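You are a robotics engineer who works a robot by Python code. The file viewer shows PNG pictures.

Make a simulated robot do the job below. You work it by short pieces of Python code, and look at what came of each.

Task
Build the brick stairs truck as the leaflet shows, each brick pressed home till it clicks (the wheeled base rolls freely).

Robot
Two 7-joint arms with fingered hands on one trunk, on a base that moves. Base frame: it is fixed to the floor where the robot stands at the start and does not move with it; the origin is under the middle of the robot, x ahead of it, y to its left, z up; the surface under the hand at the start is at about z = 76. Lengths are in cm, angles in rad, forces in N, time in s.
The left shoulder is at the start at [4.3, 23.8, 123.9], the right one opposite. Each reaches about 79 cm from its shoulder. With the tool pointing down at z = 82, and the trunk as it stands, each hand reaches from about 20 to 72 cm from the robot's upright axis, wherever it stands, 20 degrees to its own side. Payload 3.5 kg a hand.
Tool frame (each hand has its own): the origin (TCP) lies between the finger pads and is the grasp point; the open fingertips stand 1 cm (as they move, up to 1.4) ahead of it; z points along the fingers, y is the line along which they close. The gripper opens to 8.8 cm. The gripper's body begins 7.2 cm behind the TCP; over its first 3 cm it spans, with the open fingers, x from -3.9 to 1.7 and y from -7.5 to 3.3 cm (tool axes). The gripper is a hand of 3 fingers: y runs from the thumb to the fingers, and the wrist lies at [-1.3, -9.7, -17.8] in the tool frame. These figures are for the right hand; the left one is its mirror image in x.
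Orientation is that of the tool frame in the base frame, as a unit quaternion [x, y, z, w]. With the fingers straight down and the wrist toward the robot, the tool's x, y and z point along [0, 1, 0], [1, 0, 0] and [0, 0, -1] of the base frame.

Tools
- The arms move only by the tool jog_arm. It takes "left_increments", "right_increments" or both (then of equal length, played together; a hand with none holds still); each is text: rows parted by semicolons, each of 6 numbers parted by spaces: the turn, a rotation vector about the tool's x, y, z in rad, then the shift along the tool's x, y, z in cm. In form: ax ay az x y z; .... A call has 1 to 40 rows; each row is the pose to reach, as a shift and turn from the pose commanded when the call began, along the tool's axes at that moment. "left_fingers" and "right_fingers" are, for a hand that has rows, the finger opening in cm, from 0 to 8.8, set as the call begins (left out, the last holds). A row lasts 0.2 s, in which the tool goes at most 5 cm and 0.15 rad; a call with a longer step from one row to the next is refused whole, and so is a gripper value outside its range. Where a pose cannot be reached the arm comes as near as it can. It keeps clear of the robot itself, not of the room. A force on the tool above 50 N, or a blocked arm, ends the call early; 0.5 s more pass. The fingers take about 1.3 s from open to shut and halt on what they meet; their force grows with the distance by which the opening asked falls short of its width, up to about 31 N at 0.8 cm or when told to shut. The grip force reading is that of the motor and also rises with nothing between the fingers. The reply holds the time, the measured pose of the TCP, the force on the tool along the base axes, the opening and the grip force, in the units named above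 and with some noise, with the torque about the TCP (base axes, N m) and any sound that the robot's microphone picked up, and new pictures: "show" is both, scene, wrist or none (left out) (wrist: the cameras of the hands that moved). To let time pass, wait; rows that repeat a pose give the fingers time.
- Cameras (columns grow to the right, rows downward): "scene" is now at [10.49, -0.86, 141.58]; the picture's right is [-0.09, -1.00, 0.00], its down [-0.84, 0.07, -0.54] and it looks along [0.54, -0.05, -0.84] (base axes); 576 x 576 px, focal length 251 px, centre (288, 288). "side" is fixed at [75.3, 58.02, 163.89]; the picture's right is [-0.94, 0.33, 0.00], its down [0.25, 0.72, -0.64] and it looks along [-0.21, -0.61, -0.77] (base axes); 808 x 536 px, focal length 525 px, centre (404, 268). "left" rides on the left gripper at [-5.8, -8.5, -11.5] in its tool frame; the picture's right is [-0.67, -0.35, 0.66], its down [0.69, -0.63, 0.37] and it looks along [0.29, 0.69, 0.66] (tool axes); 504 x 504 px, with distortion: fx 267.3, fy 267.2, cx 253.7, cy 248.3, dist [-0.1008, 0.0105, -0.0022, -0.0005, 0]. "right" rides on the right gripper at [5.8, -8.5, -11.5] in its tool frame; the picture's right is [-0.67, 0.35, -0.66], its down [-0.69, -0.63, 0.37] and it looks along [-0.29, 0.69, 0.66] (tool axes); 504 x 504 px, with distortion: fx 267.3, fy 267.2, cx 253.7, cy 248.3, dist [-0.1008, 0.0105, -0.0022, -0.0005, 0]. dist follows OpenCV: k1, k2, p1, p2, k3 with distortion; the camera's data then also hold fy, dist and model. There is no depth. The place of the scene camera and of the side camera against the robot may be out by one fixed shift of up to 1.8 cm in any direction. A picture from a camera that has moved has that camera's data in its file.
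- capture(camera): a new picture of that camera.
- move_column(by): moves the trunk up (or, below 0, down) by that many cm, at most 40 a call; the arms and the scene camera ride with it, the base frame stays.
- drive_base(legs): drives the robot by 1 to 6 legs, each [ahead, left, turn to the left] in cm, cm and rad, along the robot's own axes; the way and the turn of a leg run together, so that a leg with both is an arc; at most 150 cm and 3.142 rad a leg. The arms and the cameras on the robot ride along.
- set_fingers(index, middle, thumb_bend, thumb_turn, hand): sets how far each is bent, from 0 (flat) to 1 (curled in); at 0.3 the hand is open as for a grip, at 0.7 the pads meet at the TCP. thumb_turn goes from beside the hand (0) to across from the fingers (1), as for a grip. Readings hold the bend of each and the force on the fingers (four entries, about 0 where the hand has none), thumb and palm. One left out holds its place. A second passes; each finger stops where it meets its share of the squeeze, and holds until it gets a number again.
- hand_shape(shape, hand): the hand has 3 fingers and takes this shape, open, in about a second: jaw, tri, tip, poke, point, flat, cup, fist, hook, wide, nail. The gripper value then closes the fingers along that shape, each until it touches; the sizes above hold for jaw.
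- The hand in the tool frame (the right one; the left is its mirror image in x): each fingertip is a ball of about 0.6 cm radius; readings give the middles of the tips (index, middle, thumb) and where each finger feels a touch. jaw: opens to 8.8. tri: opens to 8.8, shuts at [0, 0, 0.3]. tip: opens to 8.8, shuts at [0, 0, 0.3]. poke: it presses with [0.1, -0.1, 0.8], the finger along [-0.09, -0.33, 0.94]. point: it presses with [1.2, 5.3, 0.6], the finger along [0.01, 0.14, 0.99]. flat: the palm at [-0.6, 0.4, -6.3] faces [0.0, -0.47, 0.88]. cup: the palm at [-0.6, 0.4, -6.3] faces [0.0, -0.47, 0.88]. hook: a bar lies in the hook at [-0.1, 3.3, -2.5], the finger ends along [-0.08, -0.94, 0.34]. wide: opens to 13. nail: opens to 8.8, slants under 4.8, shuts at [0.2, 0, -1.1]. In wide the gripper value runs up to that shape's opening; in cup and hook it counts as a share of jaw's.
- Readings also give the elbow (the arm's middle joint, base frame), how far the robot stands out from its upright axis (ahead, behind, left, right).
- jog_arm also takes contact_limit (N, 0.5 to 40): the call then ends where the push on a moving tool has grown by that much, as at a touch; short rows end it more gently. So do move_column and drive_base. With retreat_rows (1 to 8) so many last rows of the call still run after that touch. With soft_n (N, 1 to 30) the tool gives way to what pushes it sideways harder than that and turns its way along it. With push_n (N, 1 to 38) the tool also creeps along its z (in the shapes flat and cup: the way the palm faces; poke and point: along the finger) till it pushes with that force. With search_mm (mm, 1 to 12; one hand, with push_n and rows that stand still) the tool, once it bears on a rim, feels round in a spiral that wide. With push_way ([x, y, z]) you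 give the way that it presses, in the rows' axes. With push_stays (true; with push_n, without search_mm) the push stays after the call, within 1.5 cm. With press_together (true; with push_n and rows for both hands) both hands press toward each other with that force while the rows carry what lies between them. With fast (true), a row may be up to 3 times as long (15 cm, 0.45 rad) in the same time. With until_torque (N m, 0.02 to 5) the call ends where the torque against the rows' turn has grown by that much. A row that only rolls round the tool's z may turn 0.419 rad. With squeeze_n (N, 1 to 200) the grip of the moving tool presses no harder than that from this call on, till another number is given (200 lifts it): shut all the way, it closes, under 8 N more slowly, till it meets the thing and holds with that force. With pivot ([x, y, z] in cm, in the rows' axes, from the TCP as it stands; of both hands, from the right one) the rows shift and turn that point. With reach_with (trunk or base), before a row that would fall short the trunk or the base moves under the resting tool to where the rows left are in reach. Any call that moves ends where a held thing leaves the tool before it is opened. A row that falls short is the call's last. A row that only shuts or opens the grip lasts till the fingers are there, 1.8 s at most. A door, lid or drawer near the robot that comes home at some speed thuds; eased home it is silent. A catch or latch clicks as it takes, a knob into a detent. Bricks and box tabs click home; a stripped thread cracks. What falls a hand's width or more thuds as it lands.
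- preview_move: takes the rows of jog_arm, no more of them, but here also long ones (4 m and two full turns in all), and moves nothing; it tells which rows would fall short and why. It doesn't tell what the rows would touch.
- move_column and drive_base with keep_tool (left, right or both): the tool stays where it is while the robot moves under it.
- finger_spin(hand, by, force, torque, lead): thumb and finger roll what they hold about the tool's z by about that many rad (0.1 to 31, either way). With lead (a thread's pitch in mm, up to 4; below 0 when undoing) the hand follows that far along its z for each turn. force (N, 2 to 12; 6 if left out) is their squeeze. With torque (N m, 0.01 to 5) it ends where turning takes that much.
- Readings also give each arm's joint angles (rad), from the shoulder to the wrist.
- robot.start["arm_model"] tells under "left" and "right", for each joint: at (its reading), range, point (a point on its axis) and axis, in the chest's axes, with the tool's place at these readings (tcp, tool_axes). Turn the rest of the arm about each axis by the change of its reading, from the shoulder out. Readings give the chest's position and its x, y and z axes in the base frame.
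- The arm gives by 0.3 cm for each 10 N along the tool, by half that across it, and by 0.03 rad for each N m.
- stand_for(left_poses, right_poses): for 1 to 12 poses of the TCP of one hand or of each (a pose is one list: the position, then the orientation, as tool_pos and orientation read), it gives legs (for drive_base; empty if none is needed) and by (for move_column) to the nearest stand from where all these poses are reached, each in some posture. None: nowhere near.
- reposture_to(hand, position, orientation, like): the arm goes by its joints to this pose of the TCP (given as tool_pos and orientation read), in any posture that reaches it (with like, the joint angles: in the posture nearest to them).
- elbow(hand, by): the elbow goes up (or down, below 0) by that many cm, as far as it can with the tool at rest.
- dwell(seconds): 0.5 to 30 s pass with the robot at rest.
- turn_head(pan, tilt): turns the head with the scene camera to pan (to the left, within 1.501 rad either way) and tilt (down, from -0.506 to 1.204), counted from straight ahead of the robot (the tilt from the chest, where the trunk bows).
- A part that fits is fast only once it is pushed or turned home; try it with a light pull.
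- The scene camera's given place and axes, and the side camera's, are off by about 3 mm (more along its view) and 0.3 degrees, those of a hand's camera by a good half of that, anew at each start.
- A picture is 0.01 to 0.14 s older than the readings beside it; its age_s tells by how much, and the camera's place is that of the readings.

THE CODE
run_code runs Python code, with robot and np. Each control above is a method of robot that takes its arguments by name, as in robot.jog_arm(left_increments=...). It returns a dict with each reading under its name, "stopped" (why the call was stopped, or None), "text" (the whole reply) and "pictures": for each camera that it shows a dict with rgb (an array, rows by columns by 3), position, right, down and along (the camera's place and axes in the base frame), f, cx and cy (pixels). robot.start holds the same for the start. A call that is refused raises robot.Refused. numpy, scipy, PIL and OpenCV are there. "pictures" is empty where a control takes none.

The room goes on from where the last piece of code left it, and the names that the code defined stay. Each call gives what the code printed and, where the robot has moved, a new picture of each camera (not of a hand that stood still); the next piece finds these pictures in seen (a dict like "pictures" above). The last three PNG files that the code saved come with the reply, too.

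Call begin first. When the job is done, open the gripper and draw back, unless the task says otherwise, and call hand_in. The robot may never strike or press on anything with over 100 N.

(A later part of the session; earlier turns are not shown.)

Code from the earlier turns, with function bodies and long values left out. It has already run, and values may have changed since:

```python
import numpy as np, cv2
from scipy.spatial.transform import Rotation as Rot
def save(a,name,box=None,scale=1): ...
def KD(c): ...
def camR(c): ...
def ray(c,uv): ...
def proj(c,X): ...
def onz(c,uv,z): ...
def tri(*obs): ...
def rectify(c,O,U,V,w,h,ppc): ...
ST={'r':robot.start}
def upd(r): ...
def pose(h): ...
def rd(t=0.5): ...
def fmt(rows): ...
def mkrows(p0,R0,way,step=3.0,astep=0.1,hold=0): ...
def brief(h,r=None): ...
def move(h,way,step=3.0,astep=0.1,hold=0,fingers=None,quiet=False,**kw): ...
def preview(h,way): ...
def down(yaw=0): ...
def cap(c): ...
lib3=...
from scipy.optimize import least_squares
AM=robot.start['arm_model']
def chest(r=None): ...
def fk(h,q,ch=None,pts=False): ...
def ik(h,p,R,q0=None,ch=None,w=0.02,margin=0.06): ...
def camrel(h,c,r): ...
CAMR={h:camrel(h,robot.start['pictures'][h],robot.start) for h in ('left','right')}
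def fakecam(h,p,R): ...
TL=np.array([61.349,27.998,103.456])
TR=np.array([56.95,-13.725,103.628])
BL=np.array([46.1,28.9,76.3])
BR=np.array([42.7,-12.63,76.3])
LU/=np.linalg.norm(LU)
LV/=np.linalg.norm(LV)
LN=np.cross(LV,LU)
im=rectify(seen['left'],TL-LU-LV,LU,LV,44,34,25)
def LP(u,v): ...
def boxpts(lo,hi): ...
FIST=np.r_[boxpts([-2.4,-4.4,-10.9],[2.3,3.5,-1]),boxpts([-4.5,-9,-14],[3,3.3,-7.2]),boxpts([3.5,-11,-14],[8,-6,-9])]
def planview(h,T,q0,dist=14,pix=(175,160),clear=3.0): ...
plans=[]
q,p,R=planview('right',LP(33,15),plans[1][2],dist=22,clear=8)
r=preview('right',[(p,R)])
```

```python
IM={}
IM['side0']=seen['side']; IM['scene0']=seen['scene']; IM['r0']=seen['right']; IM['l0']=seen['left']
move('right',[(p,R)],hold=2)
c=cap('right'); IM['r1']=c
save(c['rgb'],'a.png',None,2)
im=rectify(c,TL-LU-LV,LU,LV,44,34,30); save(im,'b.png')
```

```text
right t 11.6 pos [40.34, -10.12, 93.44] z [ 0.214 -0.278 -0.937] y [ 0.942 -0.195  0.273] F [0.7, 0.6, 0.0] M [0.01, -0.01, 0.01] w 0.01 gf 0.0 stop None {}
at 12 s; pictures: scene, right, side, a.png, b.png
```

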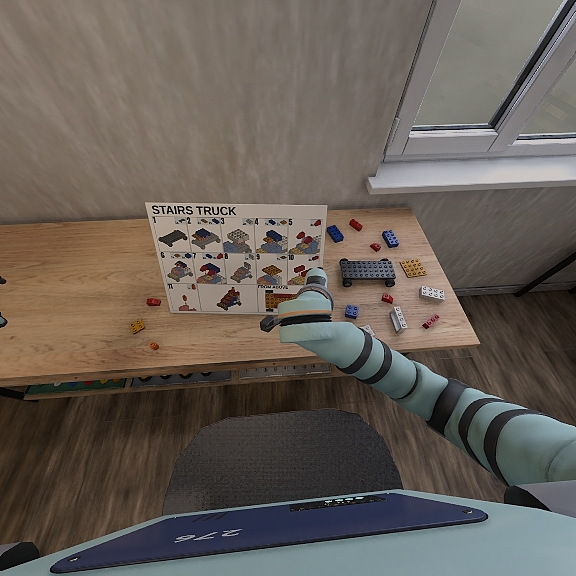

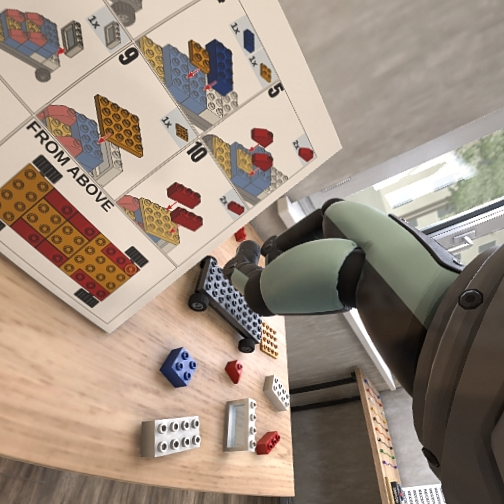

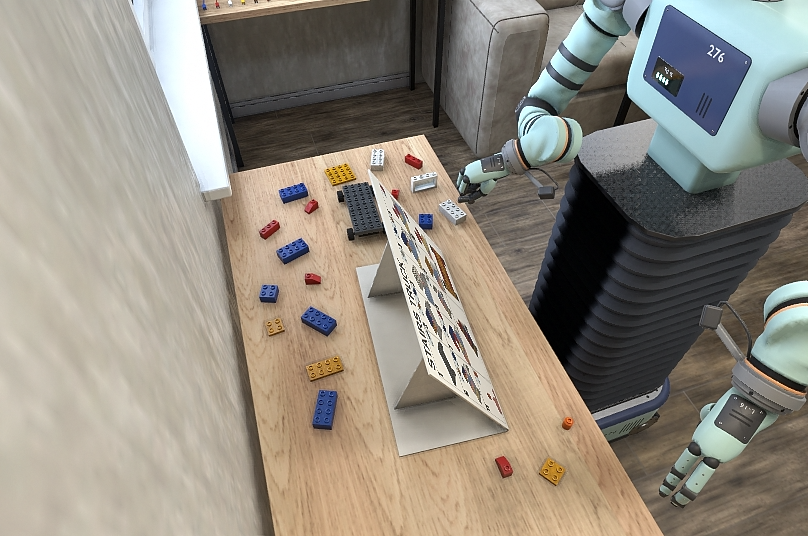

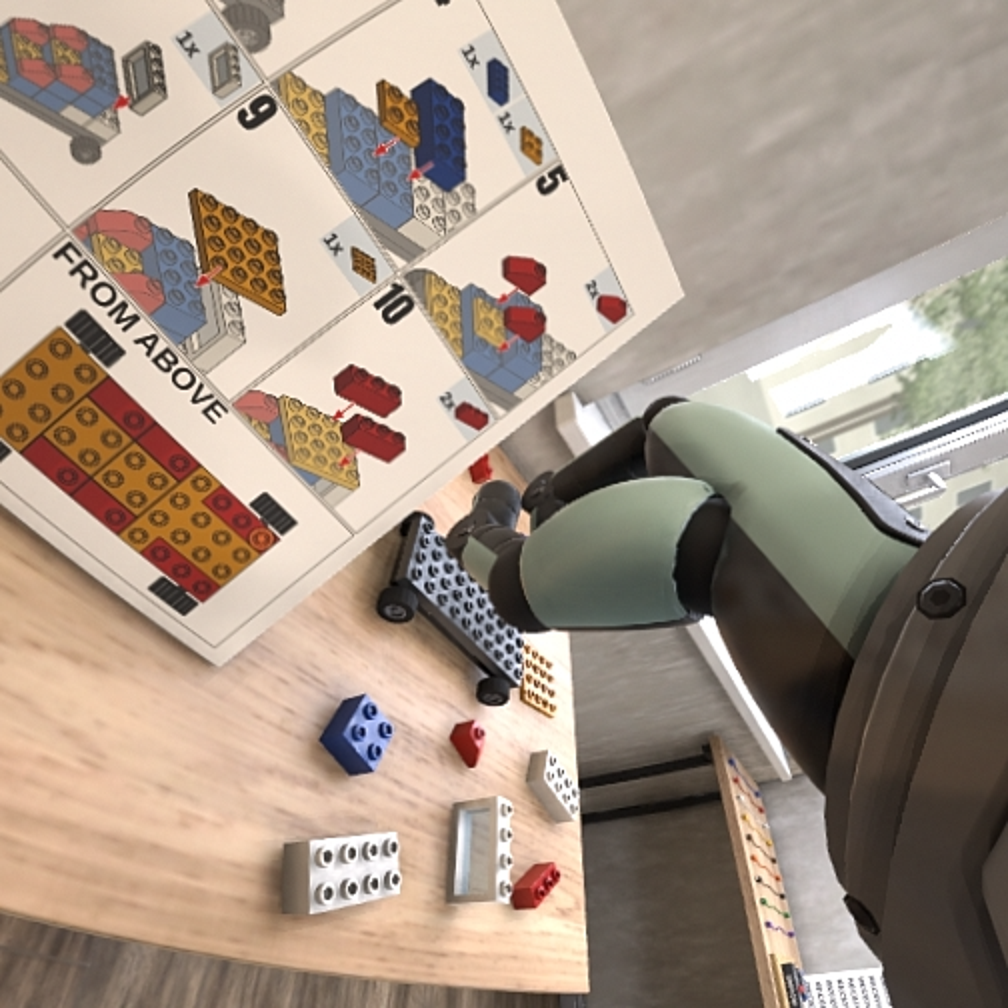

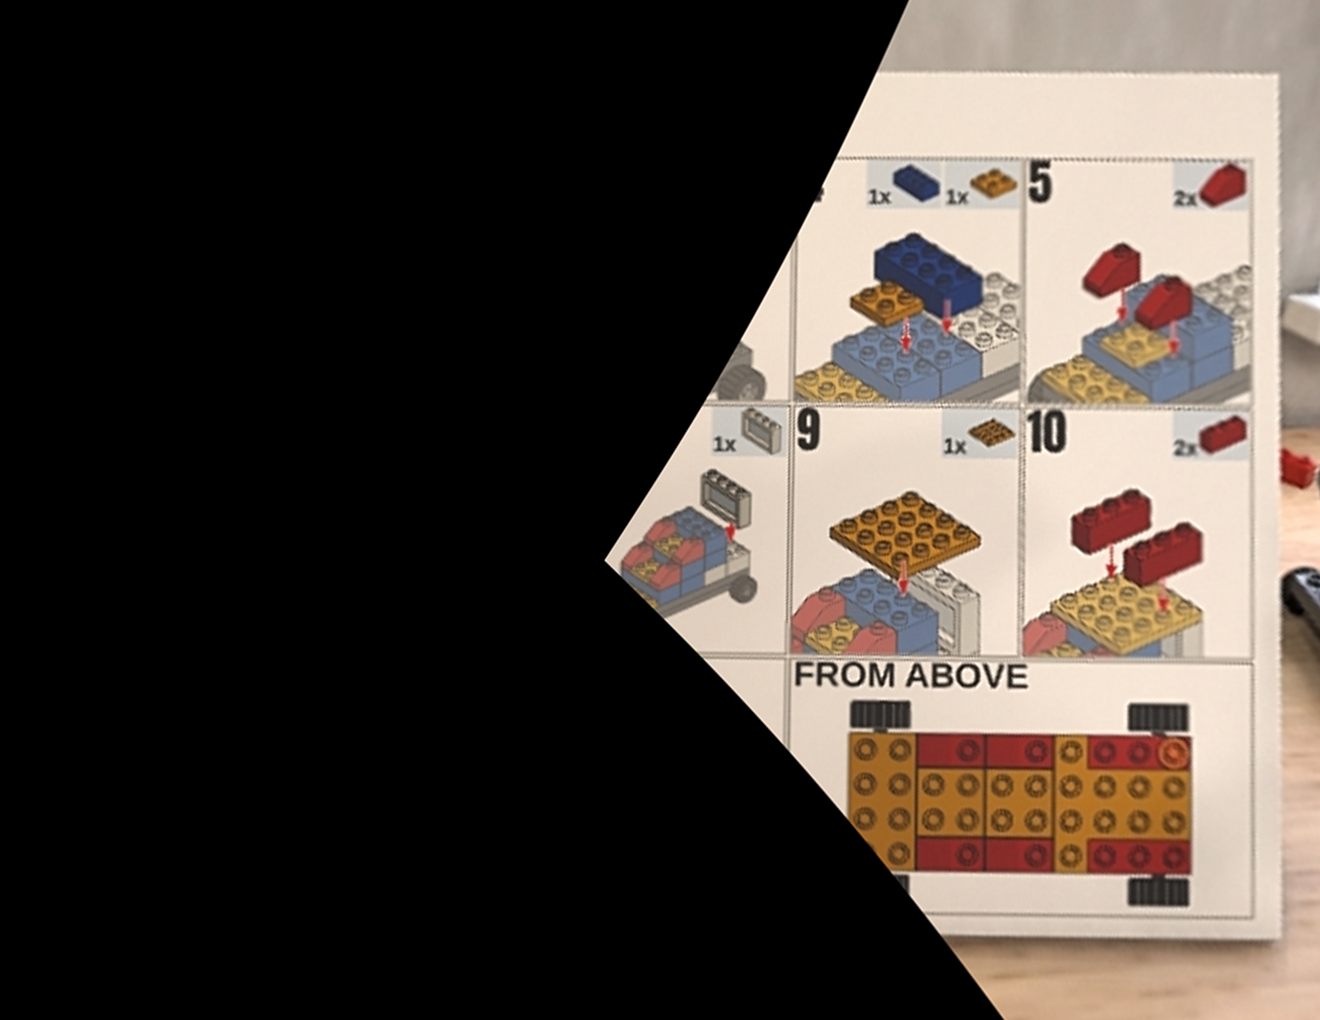

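```python
def look(u,v,name,dist=16,clear=3.5,w=22,h=20,ppc=50):
    q,p,R=planview('right',LP(u,v),ST['r']['right_joint angles'],dist=dist,clear=clear)
    move('right',[(p,R)],hold=2,step=2.5)
    c=cap('right'); IM[name]=c
    im=rectify(c,LP(u-w/2,v-h/2),LU,LV,w,h,ppc); save(im,name+'.png')
look(29,11,'v1'); look(20,12,'v2'); look(12,12,'v3')
```

```text
q [ 0.586  0.047 -0.765  1.747  0.301 -2.414  1.843] p [46.435 -6.612 94.708] z [ 0.195 -0.347 -0.918] d 17.2 cos 0.97 clear 3.5 minz 93.7 elbow [ 19.862 -21.489  98.14 ] pix [169.811 155.577]
right t 12.8 pos [46.31, -6.59, 94.82] z [ 0.196 -0.343 -0.919] y [ 0.897 -0.316  0.31 ] F [0.1, -1.0, -0.8] M [-0.01, -0.03, 0.02] w 0.01 gf 0.1 stop None {}
q [ 0.712 -0.174 -0.811  1.413  0.24  -2.373  1.946] p [46.802  2.389 93.845] z [ 0.193 -0.347 -0.918] d 17.2 cos 0.97 clear 3.5 minz 92.8 elbow [ 21.001 -14.137 100.719] pix [169.826 155.539]
right t 14.5 pos [46.83, 2.66, 93.82] z [ 0.195 -0.348 -0.917] y [ 0.897 -0.315  0.31 ] F [0.8, 0.3, -0.4] M [0.02, 0.01, -0.02] w 0.01 gf 0.1 stop None {}
q [ 1.014 -0.281 -0.959  1.043  0.6   -2.351  2.361] p [47.119 10.765 92.96 ] z [ 0.186 -0.233 -0.955] d 17.2 cos 0.97 clear 3.5 minz 92.4 elbow [ 24.554  -9.059 106.611] pix [169.745 155.528]
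right t 16.1 pos [47.31, 10.48, 93.09] z [ 0.185 -0.237 -0.954] y [ 0.872 -0.409  0.27 ] F [-0.3, 1.0, 0.1] M [0.0, 0.04, -0.01] w 0.01 gf 0.1 stop None {}
at 16 s; pictures: scene, right, side, v1.png, v2.png, v3.png
```

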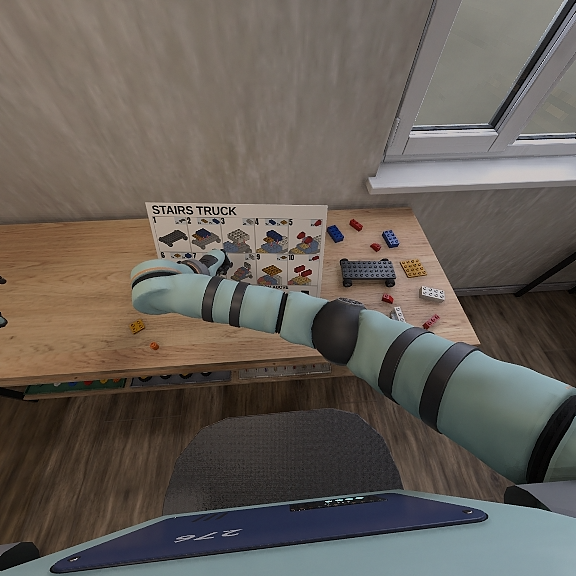

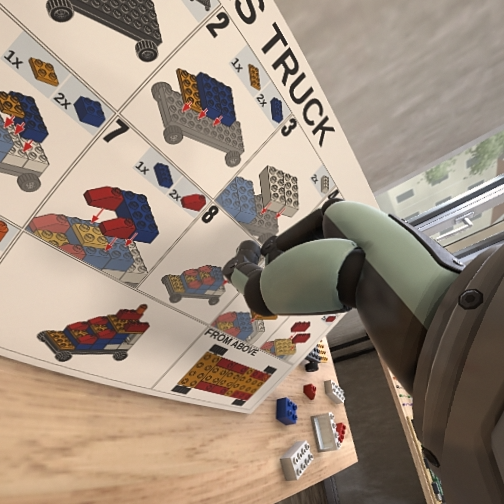

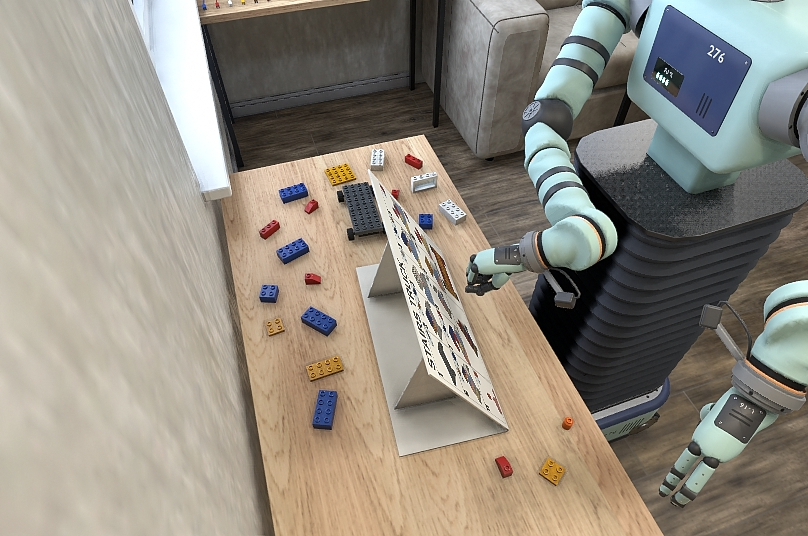

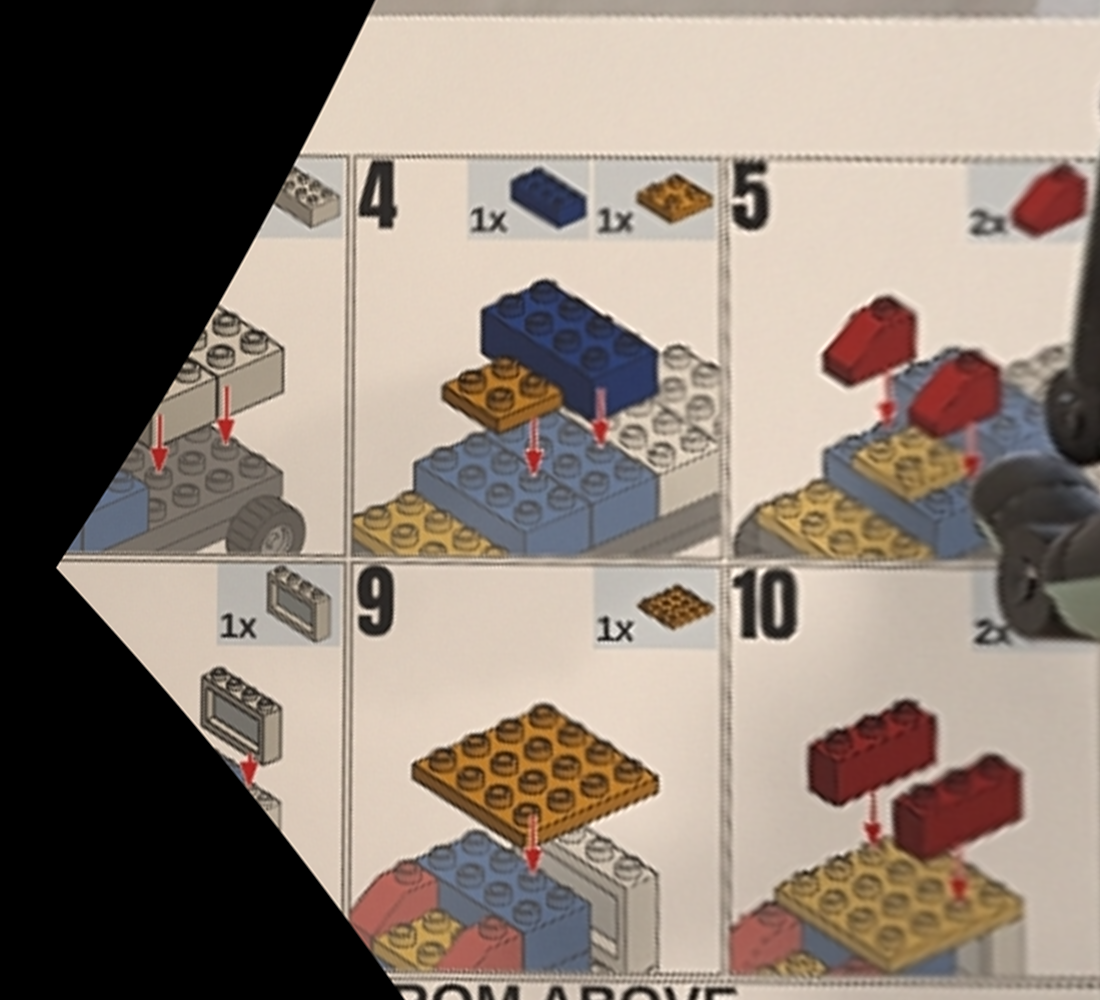

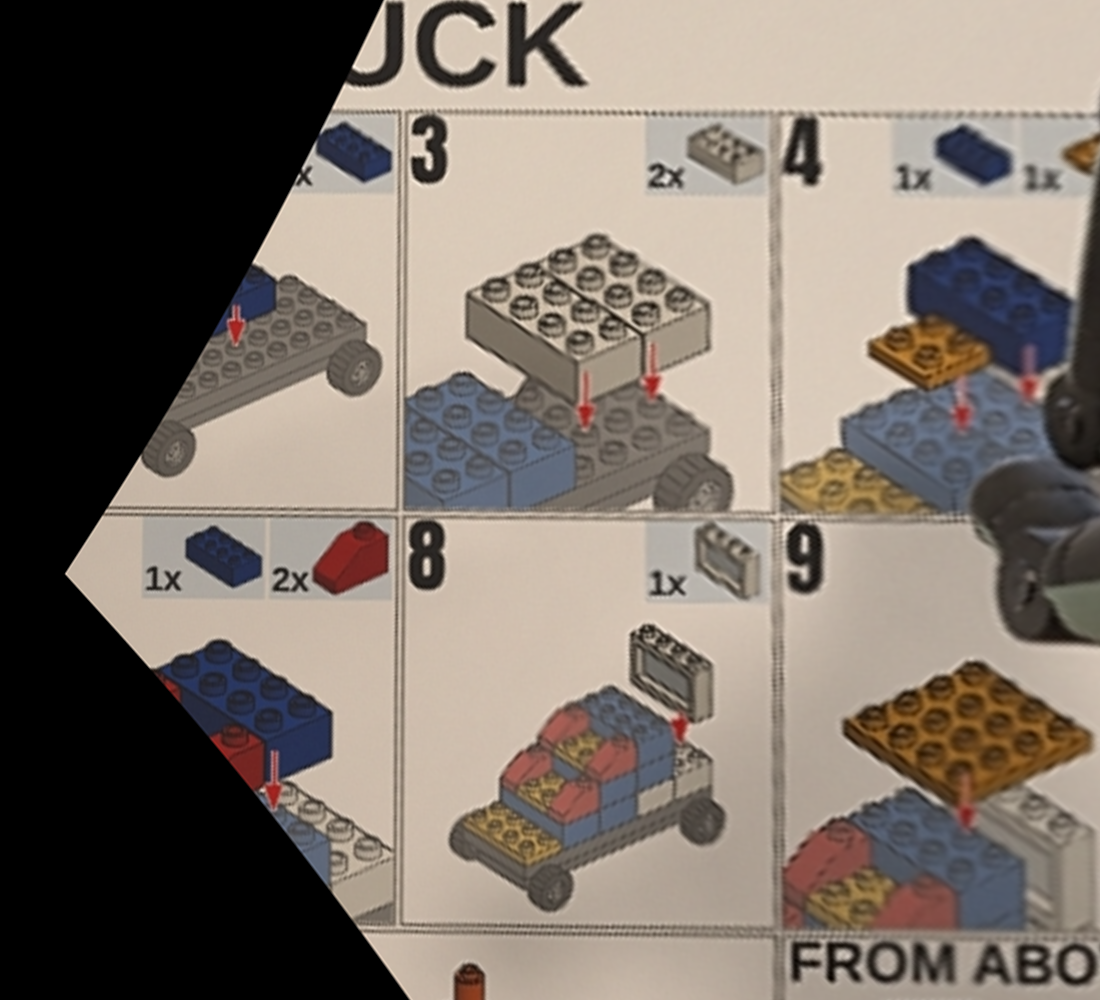

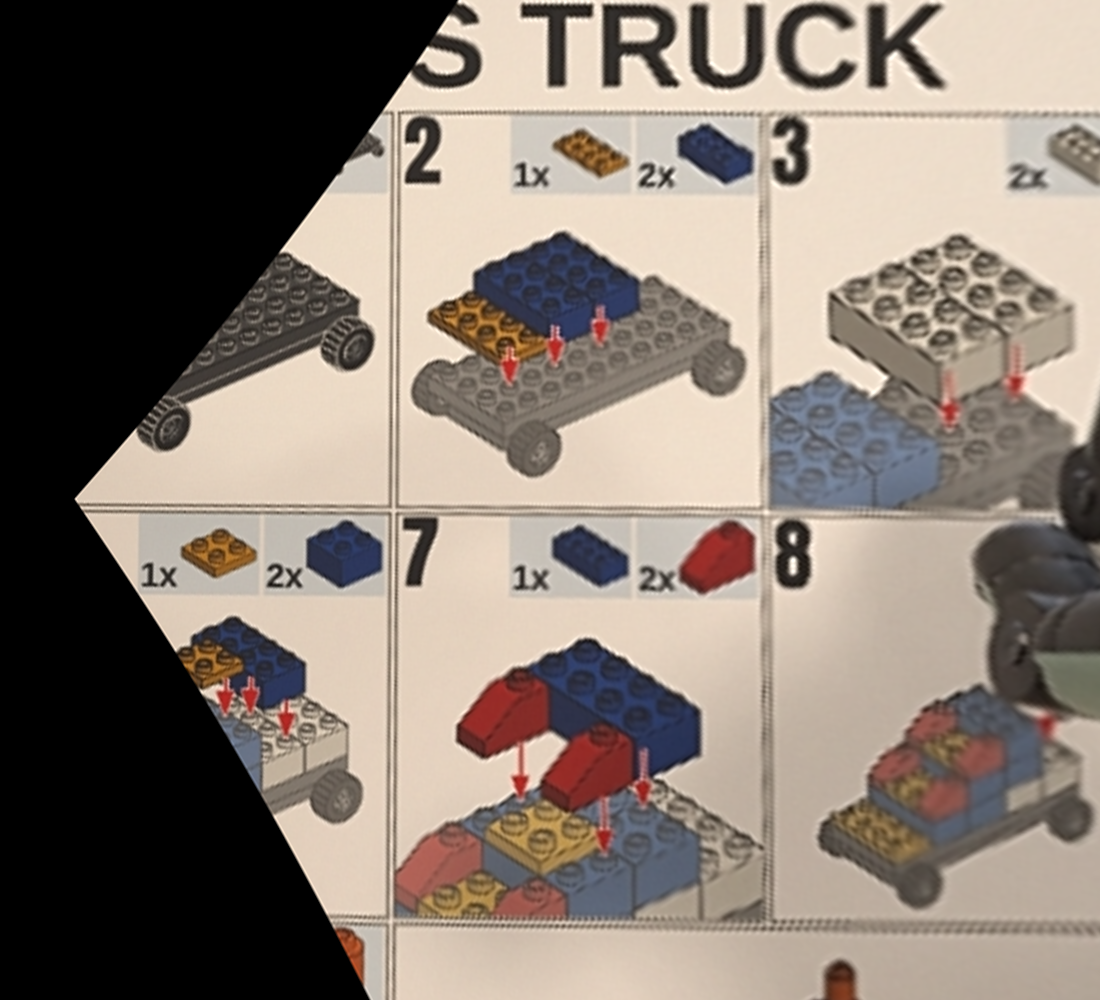

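```python
look(6,15,'v4',w=24,h=28,ppc=42); look(15,22,'v5',w=26,h=20,ppc=48)
```

```text
q [ 1.264 -0.281 -1.326  0.868  1.03  -1.805  2.882] p [44.916 19.533 87.997] z [ 0.153  0.288 -0.945] d 17.4 cos 0.97 clear 3.4 minz 87.9 elbow [ 26.645  -7.135 111.356] pix [171.054 153.646]
right t 18.7 pos [44.78, 19.62, 87.79] z [ 0.148  0.284 -0.947] y [ 0.747 -0.66  -0.081] F [0.2, 0.2, 0.3] M [-0.02, 0.06, 0.01] w 0.01 gf 0.0 stop None {}
q [ 1.324 -0.169 -1.755  1.104  1.391 -2.202  2.882] p [42.272  8.065 84.591] z [ 0.182 -0.29  -0.94 ] d 17.1 cos 0.97 clear 3.5 minz 83.8 elbow [ 28.861  -9.726 112.073] pix [170.025 155.543]
right t 20.7 pos [42.34, 8.08, 84.4] z [ 0.19  -0.285 -0.939] y [ 0.88  -0.375  0.292] F [-0.2, -0.3, 0.8] M [0.03, 0.01, -0.01] w 0.01 gf 0.0 stop None {}
at 21 s; pictures: scene, right, side, v4.png, v5.png
```

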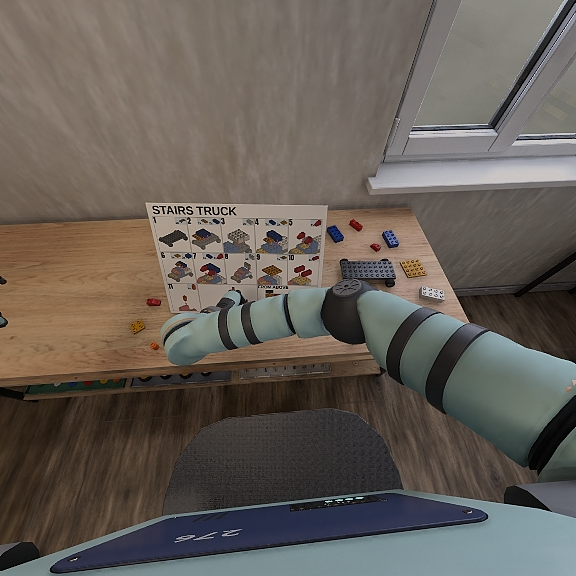

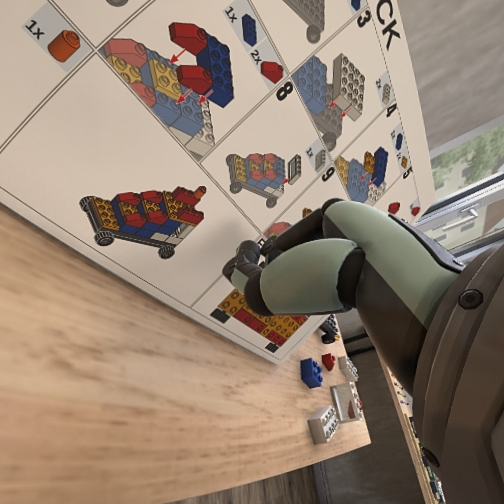

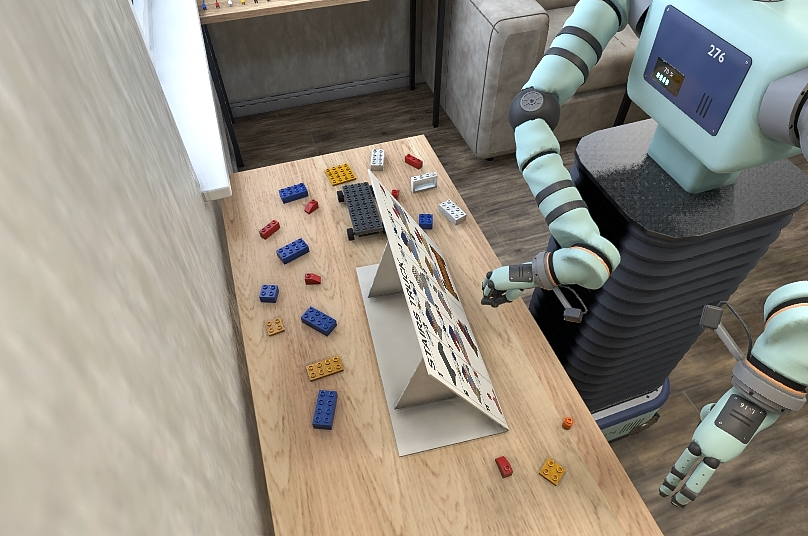

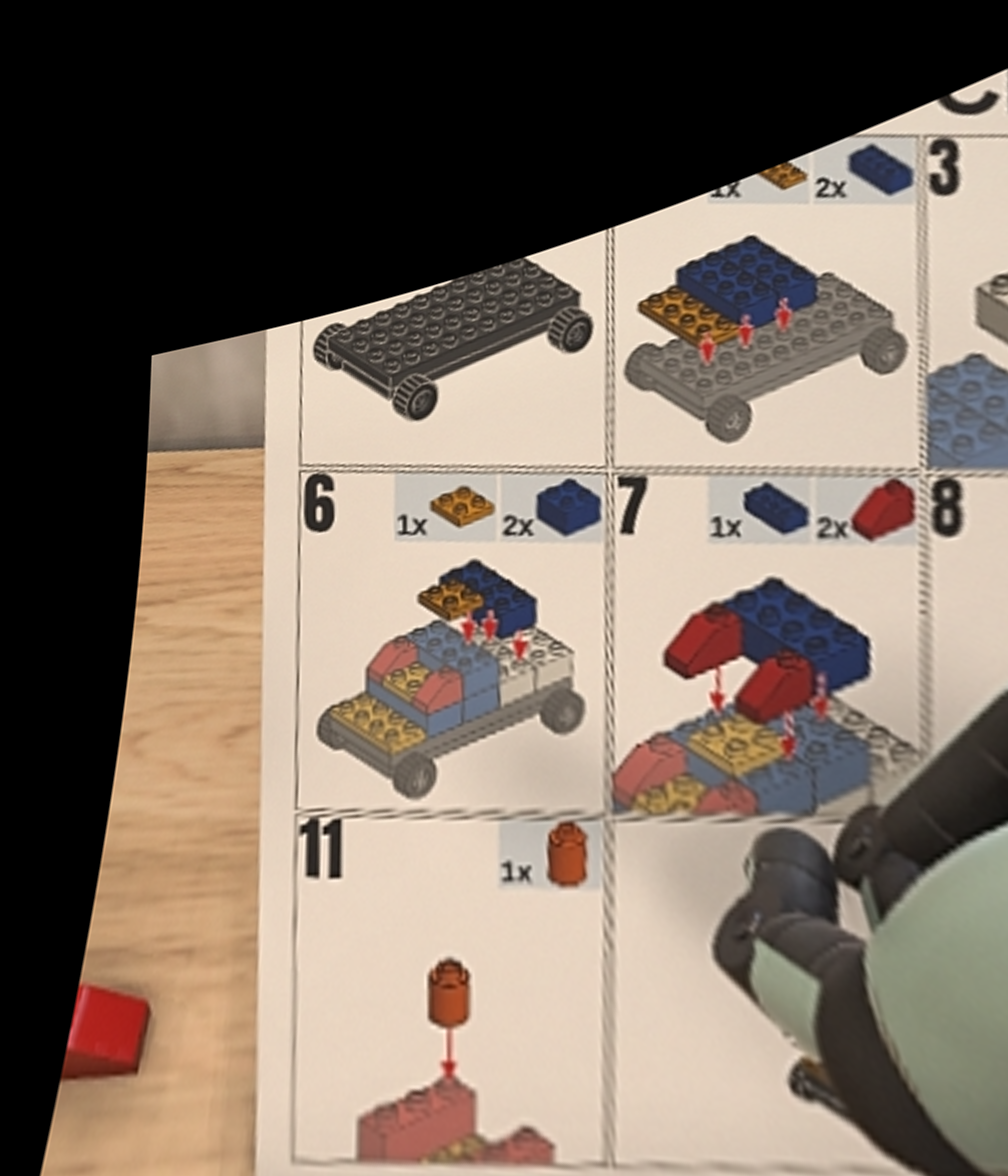

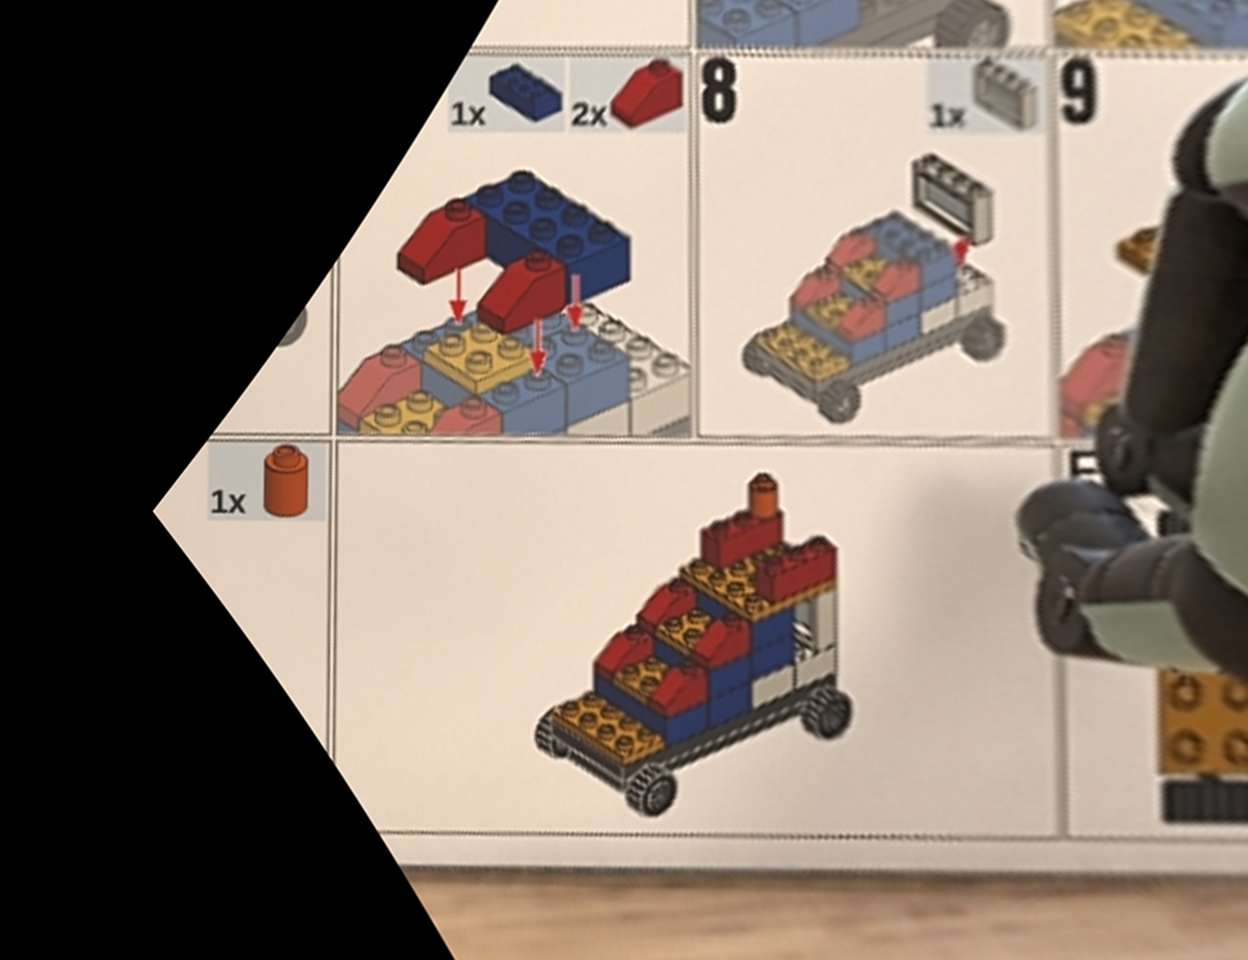

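```python
p,R=pose('right')
move('right',[(p+np.array([-3,-3,6]),R),((38,-18,96),down(5)),((42,-30,95),down(0))],hold=1)
views=[]
for pan,tilt in [(-1.45,0.9),(1.45,0.9),(0,1.2)]:
    r=upd(robot.turn_head(pan=pan,tilt=tilt)); c=r['pictures']['scene']; views.append(c)
IM['headR'],IM['headL'],IM['headD']=views
save(np.hstack([v['rgb'] for v in views]),'a.png')
print(r['text'])
```

```text
right t 25.3 pos [42.05, -29.91, 94.93] z [-0.006  0.006 -1.   ] y [ 1.     0.003 -0.006] F [-0.2, -0.6, 0.3] M [0.01, 0.01, -0.01] w 0.01 gf 0.1 stop None {}
time: 32.1
left_tool_pos: [38.28, 47.92, 101.98]
left_orientation: [0.499, 0.867, -0.001, -0.002]
left_ft_force: [-0.3, -0.2, -0.5]
left_moment: [0.01, 0.02, 0.03]
left_width: 8.77
left_gripper_force: 0.1
left_shape: jaw
left_bend: [0.3, 0.3, 0.3, 0.97]
left_finger forces: [0.1, 0.0, 0.0, 0.0, 0.0, 0.1]
left_fingertips: [[-0.56, 4.83, 0.16], [0.92, 5.0, 0.3], [0.02, -4.97, 0.09]]
left_joint angles: [0.11, 0.705, 0.471, 2.143, 1.3, -2.236, 1.253]
left_elbow: [7.36, 44.6, 101.21]
right_tool_pos: [42.06, -29.85, 94.99]
right_orientation: [0.705, 0.709, 0.0, -0.004]
right_ft_force: [-0.2, 1.0, -0.2]
right_moment: [-0.02, 0.0, -0.03]
right_width: 0.01
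right_gripper_force: 0.0
right_shape: fist
right_bend: [1.0, 1.0, 0.86, 0.84]
right_finger forces: [0.0, 0.1, 0.1, 0.1, 0.0, 0.0]
right_fingertips: [[0.41, -0.53, -4.88], [-0.81, -0.64, -4.99], [1.78, 1.56, -1.63]]
right_joint angles: [0.353, 1.239, -0.515, 2.208, 1.079, -1.393, 1.363]
right_elbow: [11.91, -51.53, 113.62]
trunk travel left (down, up): [-31.0, 14.5]
robot x, y, heading: [0.05, -0.1, -0.001]
stands out: [45.7, 23.0, 52.6, 58.7]
chest position: [-1.13, -0.07, 123.44]
chest axes: [[0.9983, 0.0, -0.0582], [0.0, 1.0, -0.0001], [0.0582, 0.0001, 0.9983]]
head pan, tilt: [0.0, 1.201]
at 32 s; pictures: scene, right, side, a.png
```

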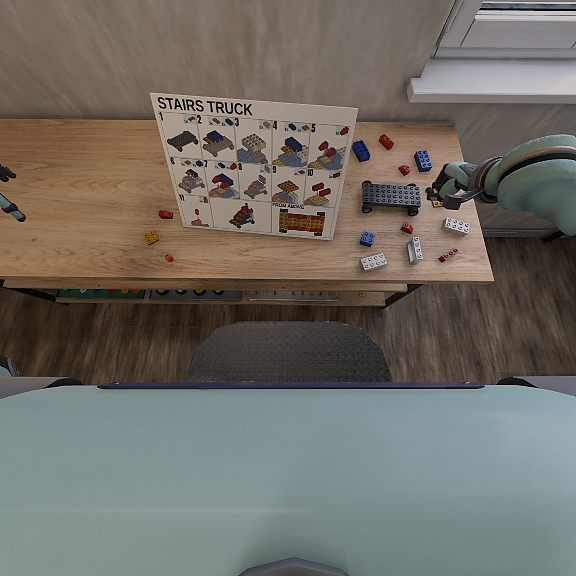

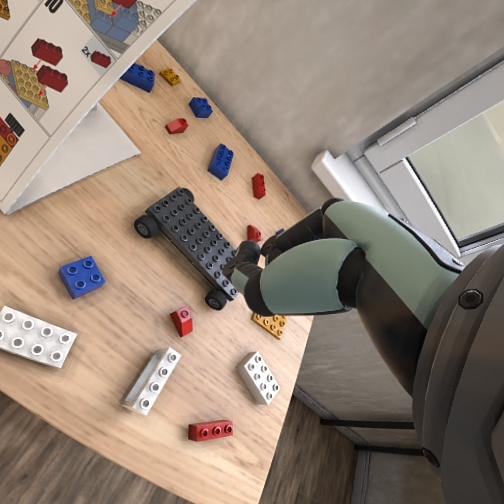

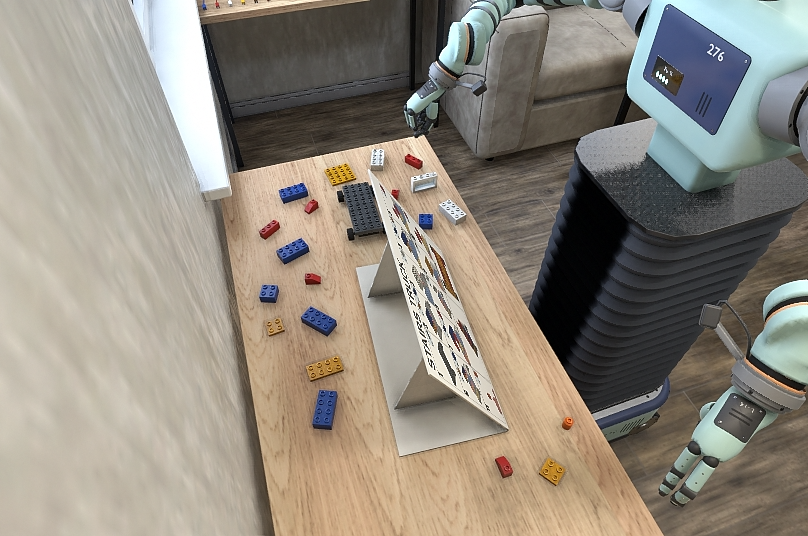

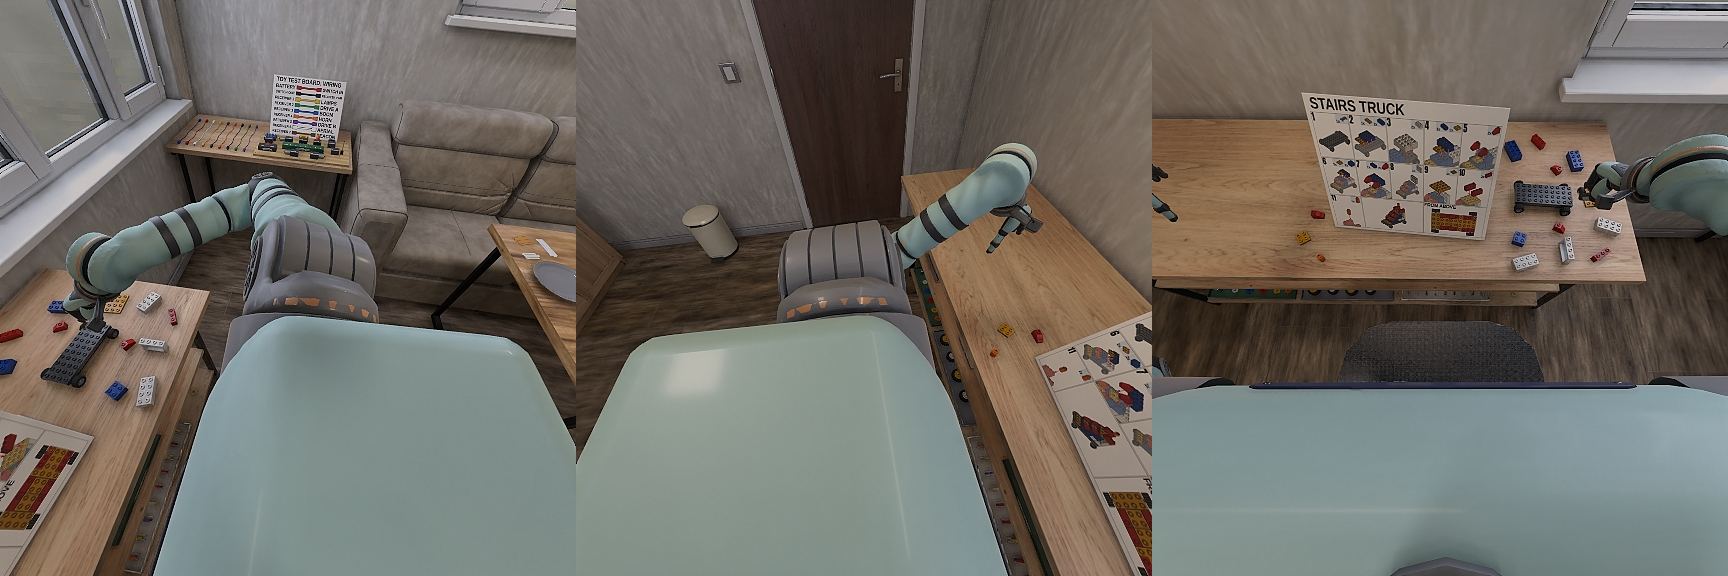

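```python
IM['r2']=seen['right']
upd(robot.turn_head(pan=-0.45,tilt=1.0))
def campose(h,T,yaw,dist,pix=(150,300),tilt=None):
    R=down(yaw) if tilt is None else tilt*down(yaw)
    c=fakecam(h,np.zeros(3),R); d=ray(c,pix)
    return np.array(T)-d*dist-c['position'],R
T=np.array([55,-29.2,79])
cands=[]
for yaw,dist,pix in [(0,24,(140,290)),(-30,24,(130,280)),(25,24,(130,260)),(45,24,(130,260)),(-60,24,(130,280))]:
    p,R=campose('right',T,yaw,dist,pix); q,e=ik('right',p,R); print(yaw,p,q,round(e,2), fakecam('right',p,R)['position'],fk('right',q,pts=True)[2][[3,5]])
```

```text
0 [ 53.817 -32.774  89.432] [ 0.568  0.966 -0.606  1.613  1.031 -1.176  0.963] 0.0 [ 45.361 -26.928 100.861] [[ 18.183 -46.22  109.24 ]
 [ 44.129 -34.043 107.205]]
-30 [ 51.507 -32.639  89.467] [ 0.522  0.84  -0.544  1.731  0.878 -1.689  1.69 ] 0.0 [ 47.107 -23.348 100.896] [[ 18.034 -43.938 106.08 ]
 [ 42.486 -28.894 107.242]]
25 [ 55.284 -35.52   88.968] [ 0.663  1.035 -0.697  1.354  1.541 -0.916  0.073] 0.0 [ 45.15  -33.795 100.398] [[ 19.458 -46.938 111.926]
 [ 47.036 -40.764 106.738]]
45 [ 57.429 -35.041  88.968] [ 0.82   0.944 -0.767  1.037  1.983 -1.064 -0.552] 0.0 [ 47.315 -36.887 100.398] [[ 23.384 -44.196 112.641]
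 [ 51.468 -42.789 106.737]]
-60 [ 50.256 -30.432  89.467] [ 0.49   0.383 -0.252  1.659  0.682 -2.295  2.111] 0.0 [ 51.09  -20.185 100.896] [[ 18.813 -33.093  99.082]
 [ 44.318 -22.677 107.243]]
at 33 s; pictures: scene, side
```

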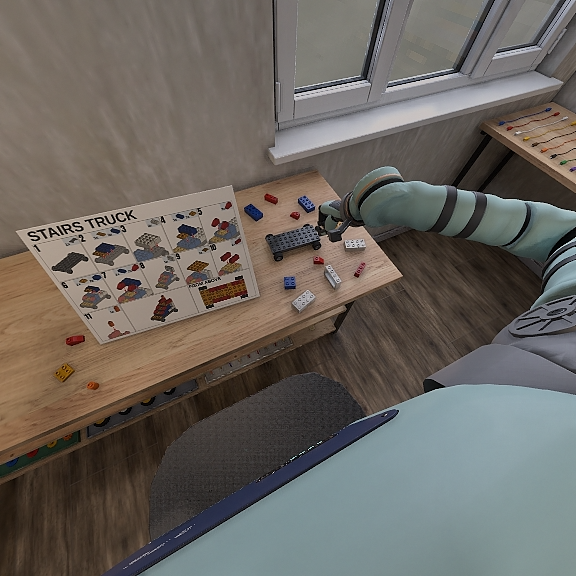

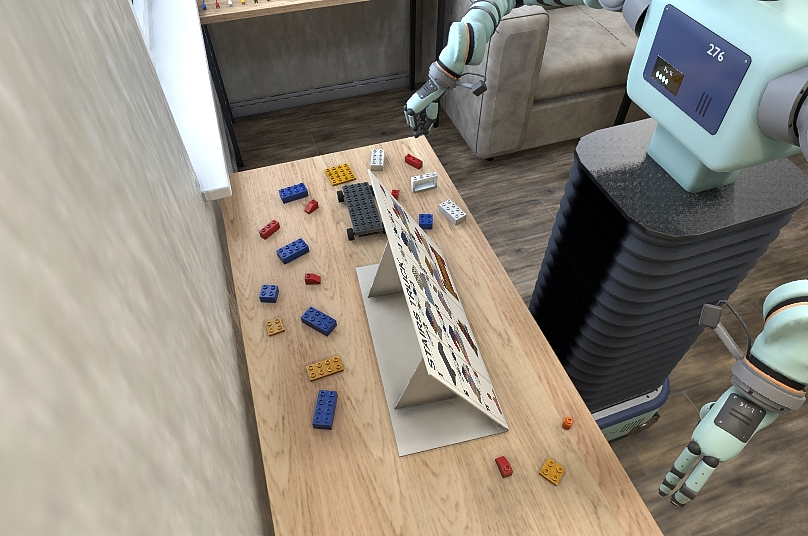

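```python
def snap(h):
    r=robot.capture(camera=h); c=r['pictures'][h]
    if h+'_tool_pos' in r: upd(r)
    return c
r=robot.capture(camera='right'); print(r.keys()); print(r['text'])
CAL=[]
for yaw,dist,pix in [(0,24,(140,290)),(-45,24,(130,280)),(0,20,(130,250)),(45,24,(130,260))]:
    p,R=campose('right',T,yaw,dist,pix)
    move('right',[(p,R)],hold=3)
    c=snap('right'); CAL.append(c); print(c['position'],c['along'],camrel('right',c,ST['r']))
save(np.vstack([np.hstack([CAL[0]['rgb'],CAL[1]['rgb']]),np.hstack([CAL[2]['rgb'],CAL[3]['rgb']])]),'a.png',None,1.4)
```

```text
dict_keys(['stopped', 'text', 'taken', 'pictures'])
taken
right t 35.4 pos [53.9, -32.82, 89.45] z [-0.004 -0.004 -1.   ] y [ 1.    -0.003 -0.004] F [0.9, 0.3, 0.1] M [-0.04, -0.02, -0.02] w 0.01 gf 0.1 stop None {}
[ 45.47 -27.01 101.03] [ 0.691 -0.29  -0.662] (array([  5.737,  -8.495, -11.569]), array([[-0.669, -0.687, -0.285],
       [ 0.349, -0.629,  0.695],
       [-0.656,  0.365,  0.66 ]]))
right t 37.9 pos [50.71, -31.61, 89.63] z [ 0.002  0.001 -1.   ] y [ 0.712 -0.702  0.001] F [-0.5, -0.7, -0.7] M [-0.04, -0.01, 0.02] w 0.01 gf 0.1 stop None {}
[ 48.81 -21.6  101.04] [ 0.297 -0.689 -0.661] (array([  5.813,  -8.374, -11.406]), array([[-0.671, -0.685, -0.284],
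       [ 0.349, -0.629,  0.695],
       [-0.655,  0.367,  0.661]]))
right t 40.1 pos [53.81, -35.54, 85.1] z [-0.001 -0.004 -1.   ] y [ 1.    -0.003 -0.001] F [0.1, 1.0, -0.2] M [-0.02, 0.0, -0.01] w 0.01 gf 0.0 stop None {}
[ 45.52 -29.78  96.51] [ 0.692 -0.289 -0.661] (array([  5.688,  -8.322, -11.423]), array([[-0.673, -0.683, -0.285],
       [ 0.347, -0.631,  0.694],
       [-0.653,  0.368,  0.662]]))
right t 42.4 pos [57.41, -35.09, 88.96] z [ 0.004  0.005 -1.   ] y [0.711 0.704 0.006] F [-0.8, 0.0, 0.4] M [0.01, -0.03, -0.01] w 0.01 gf 0.0 stop None {}
[ 47.35 -37.2  100.41] [ 0.697  0.29  -0.655] (array([  5.584,  -8.561, -11.502]), array([[-0.668, -0.688, -0.284],
       [ 0.35 , -0.627,  0.696],
       [-0.657,  0.365,  0.66 ]]))
at 42 s; pictures: scene, right, side, a.png
```

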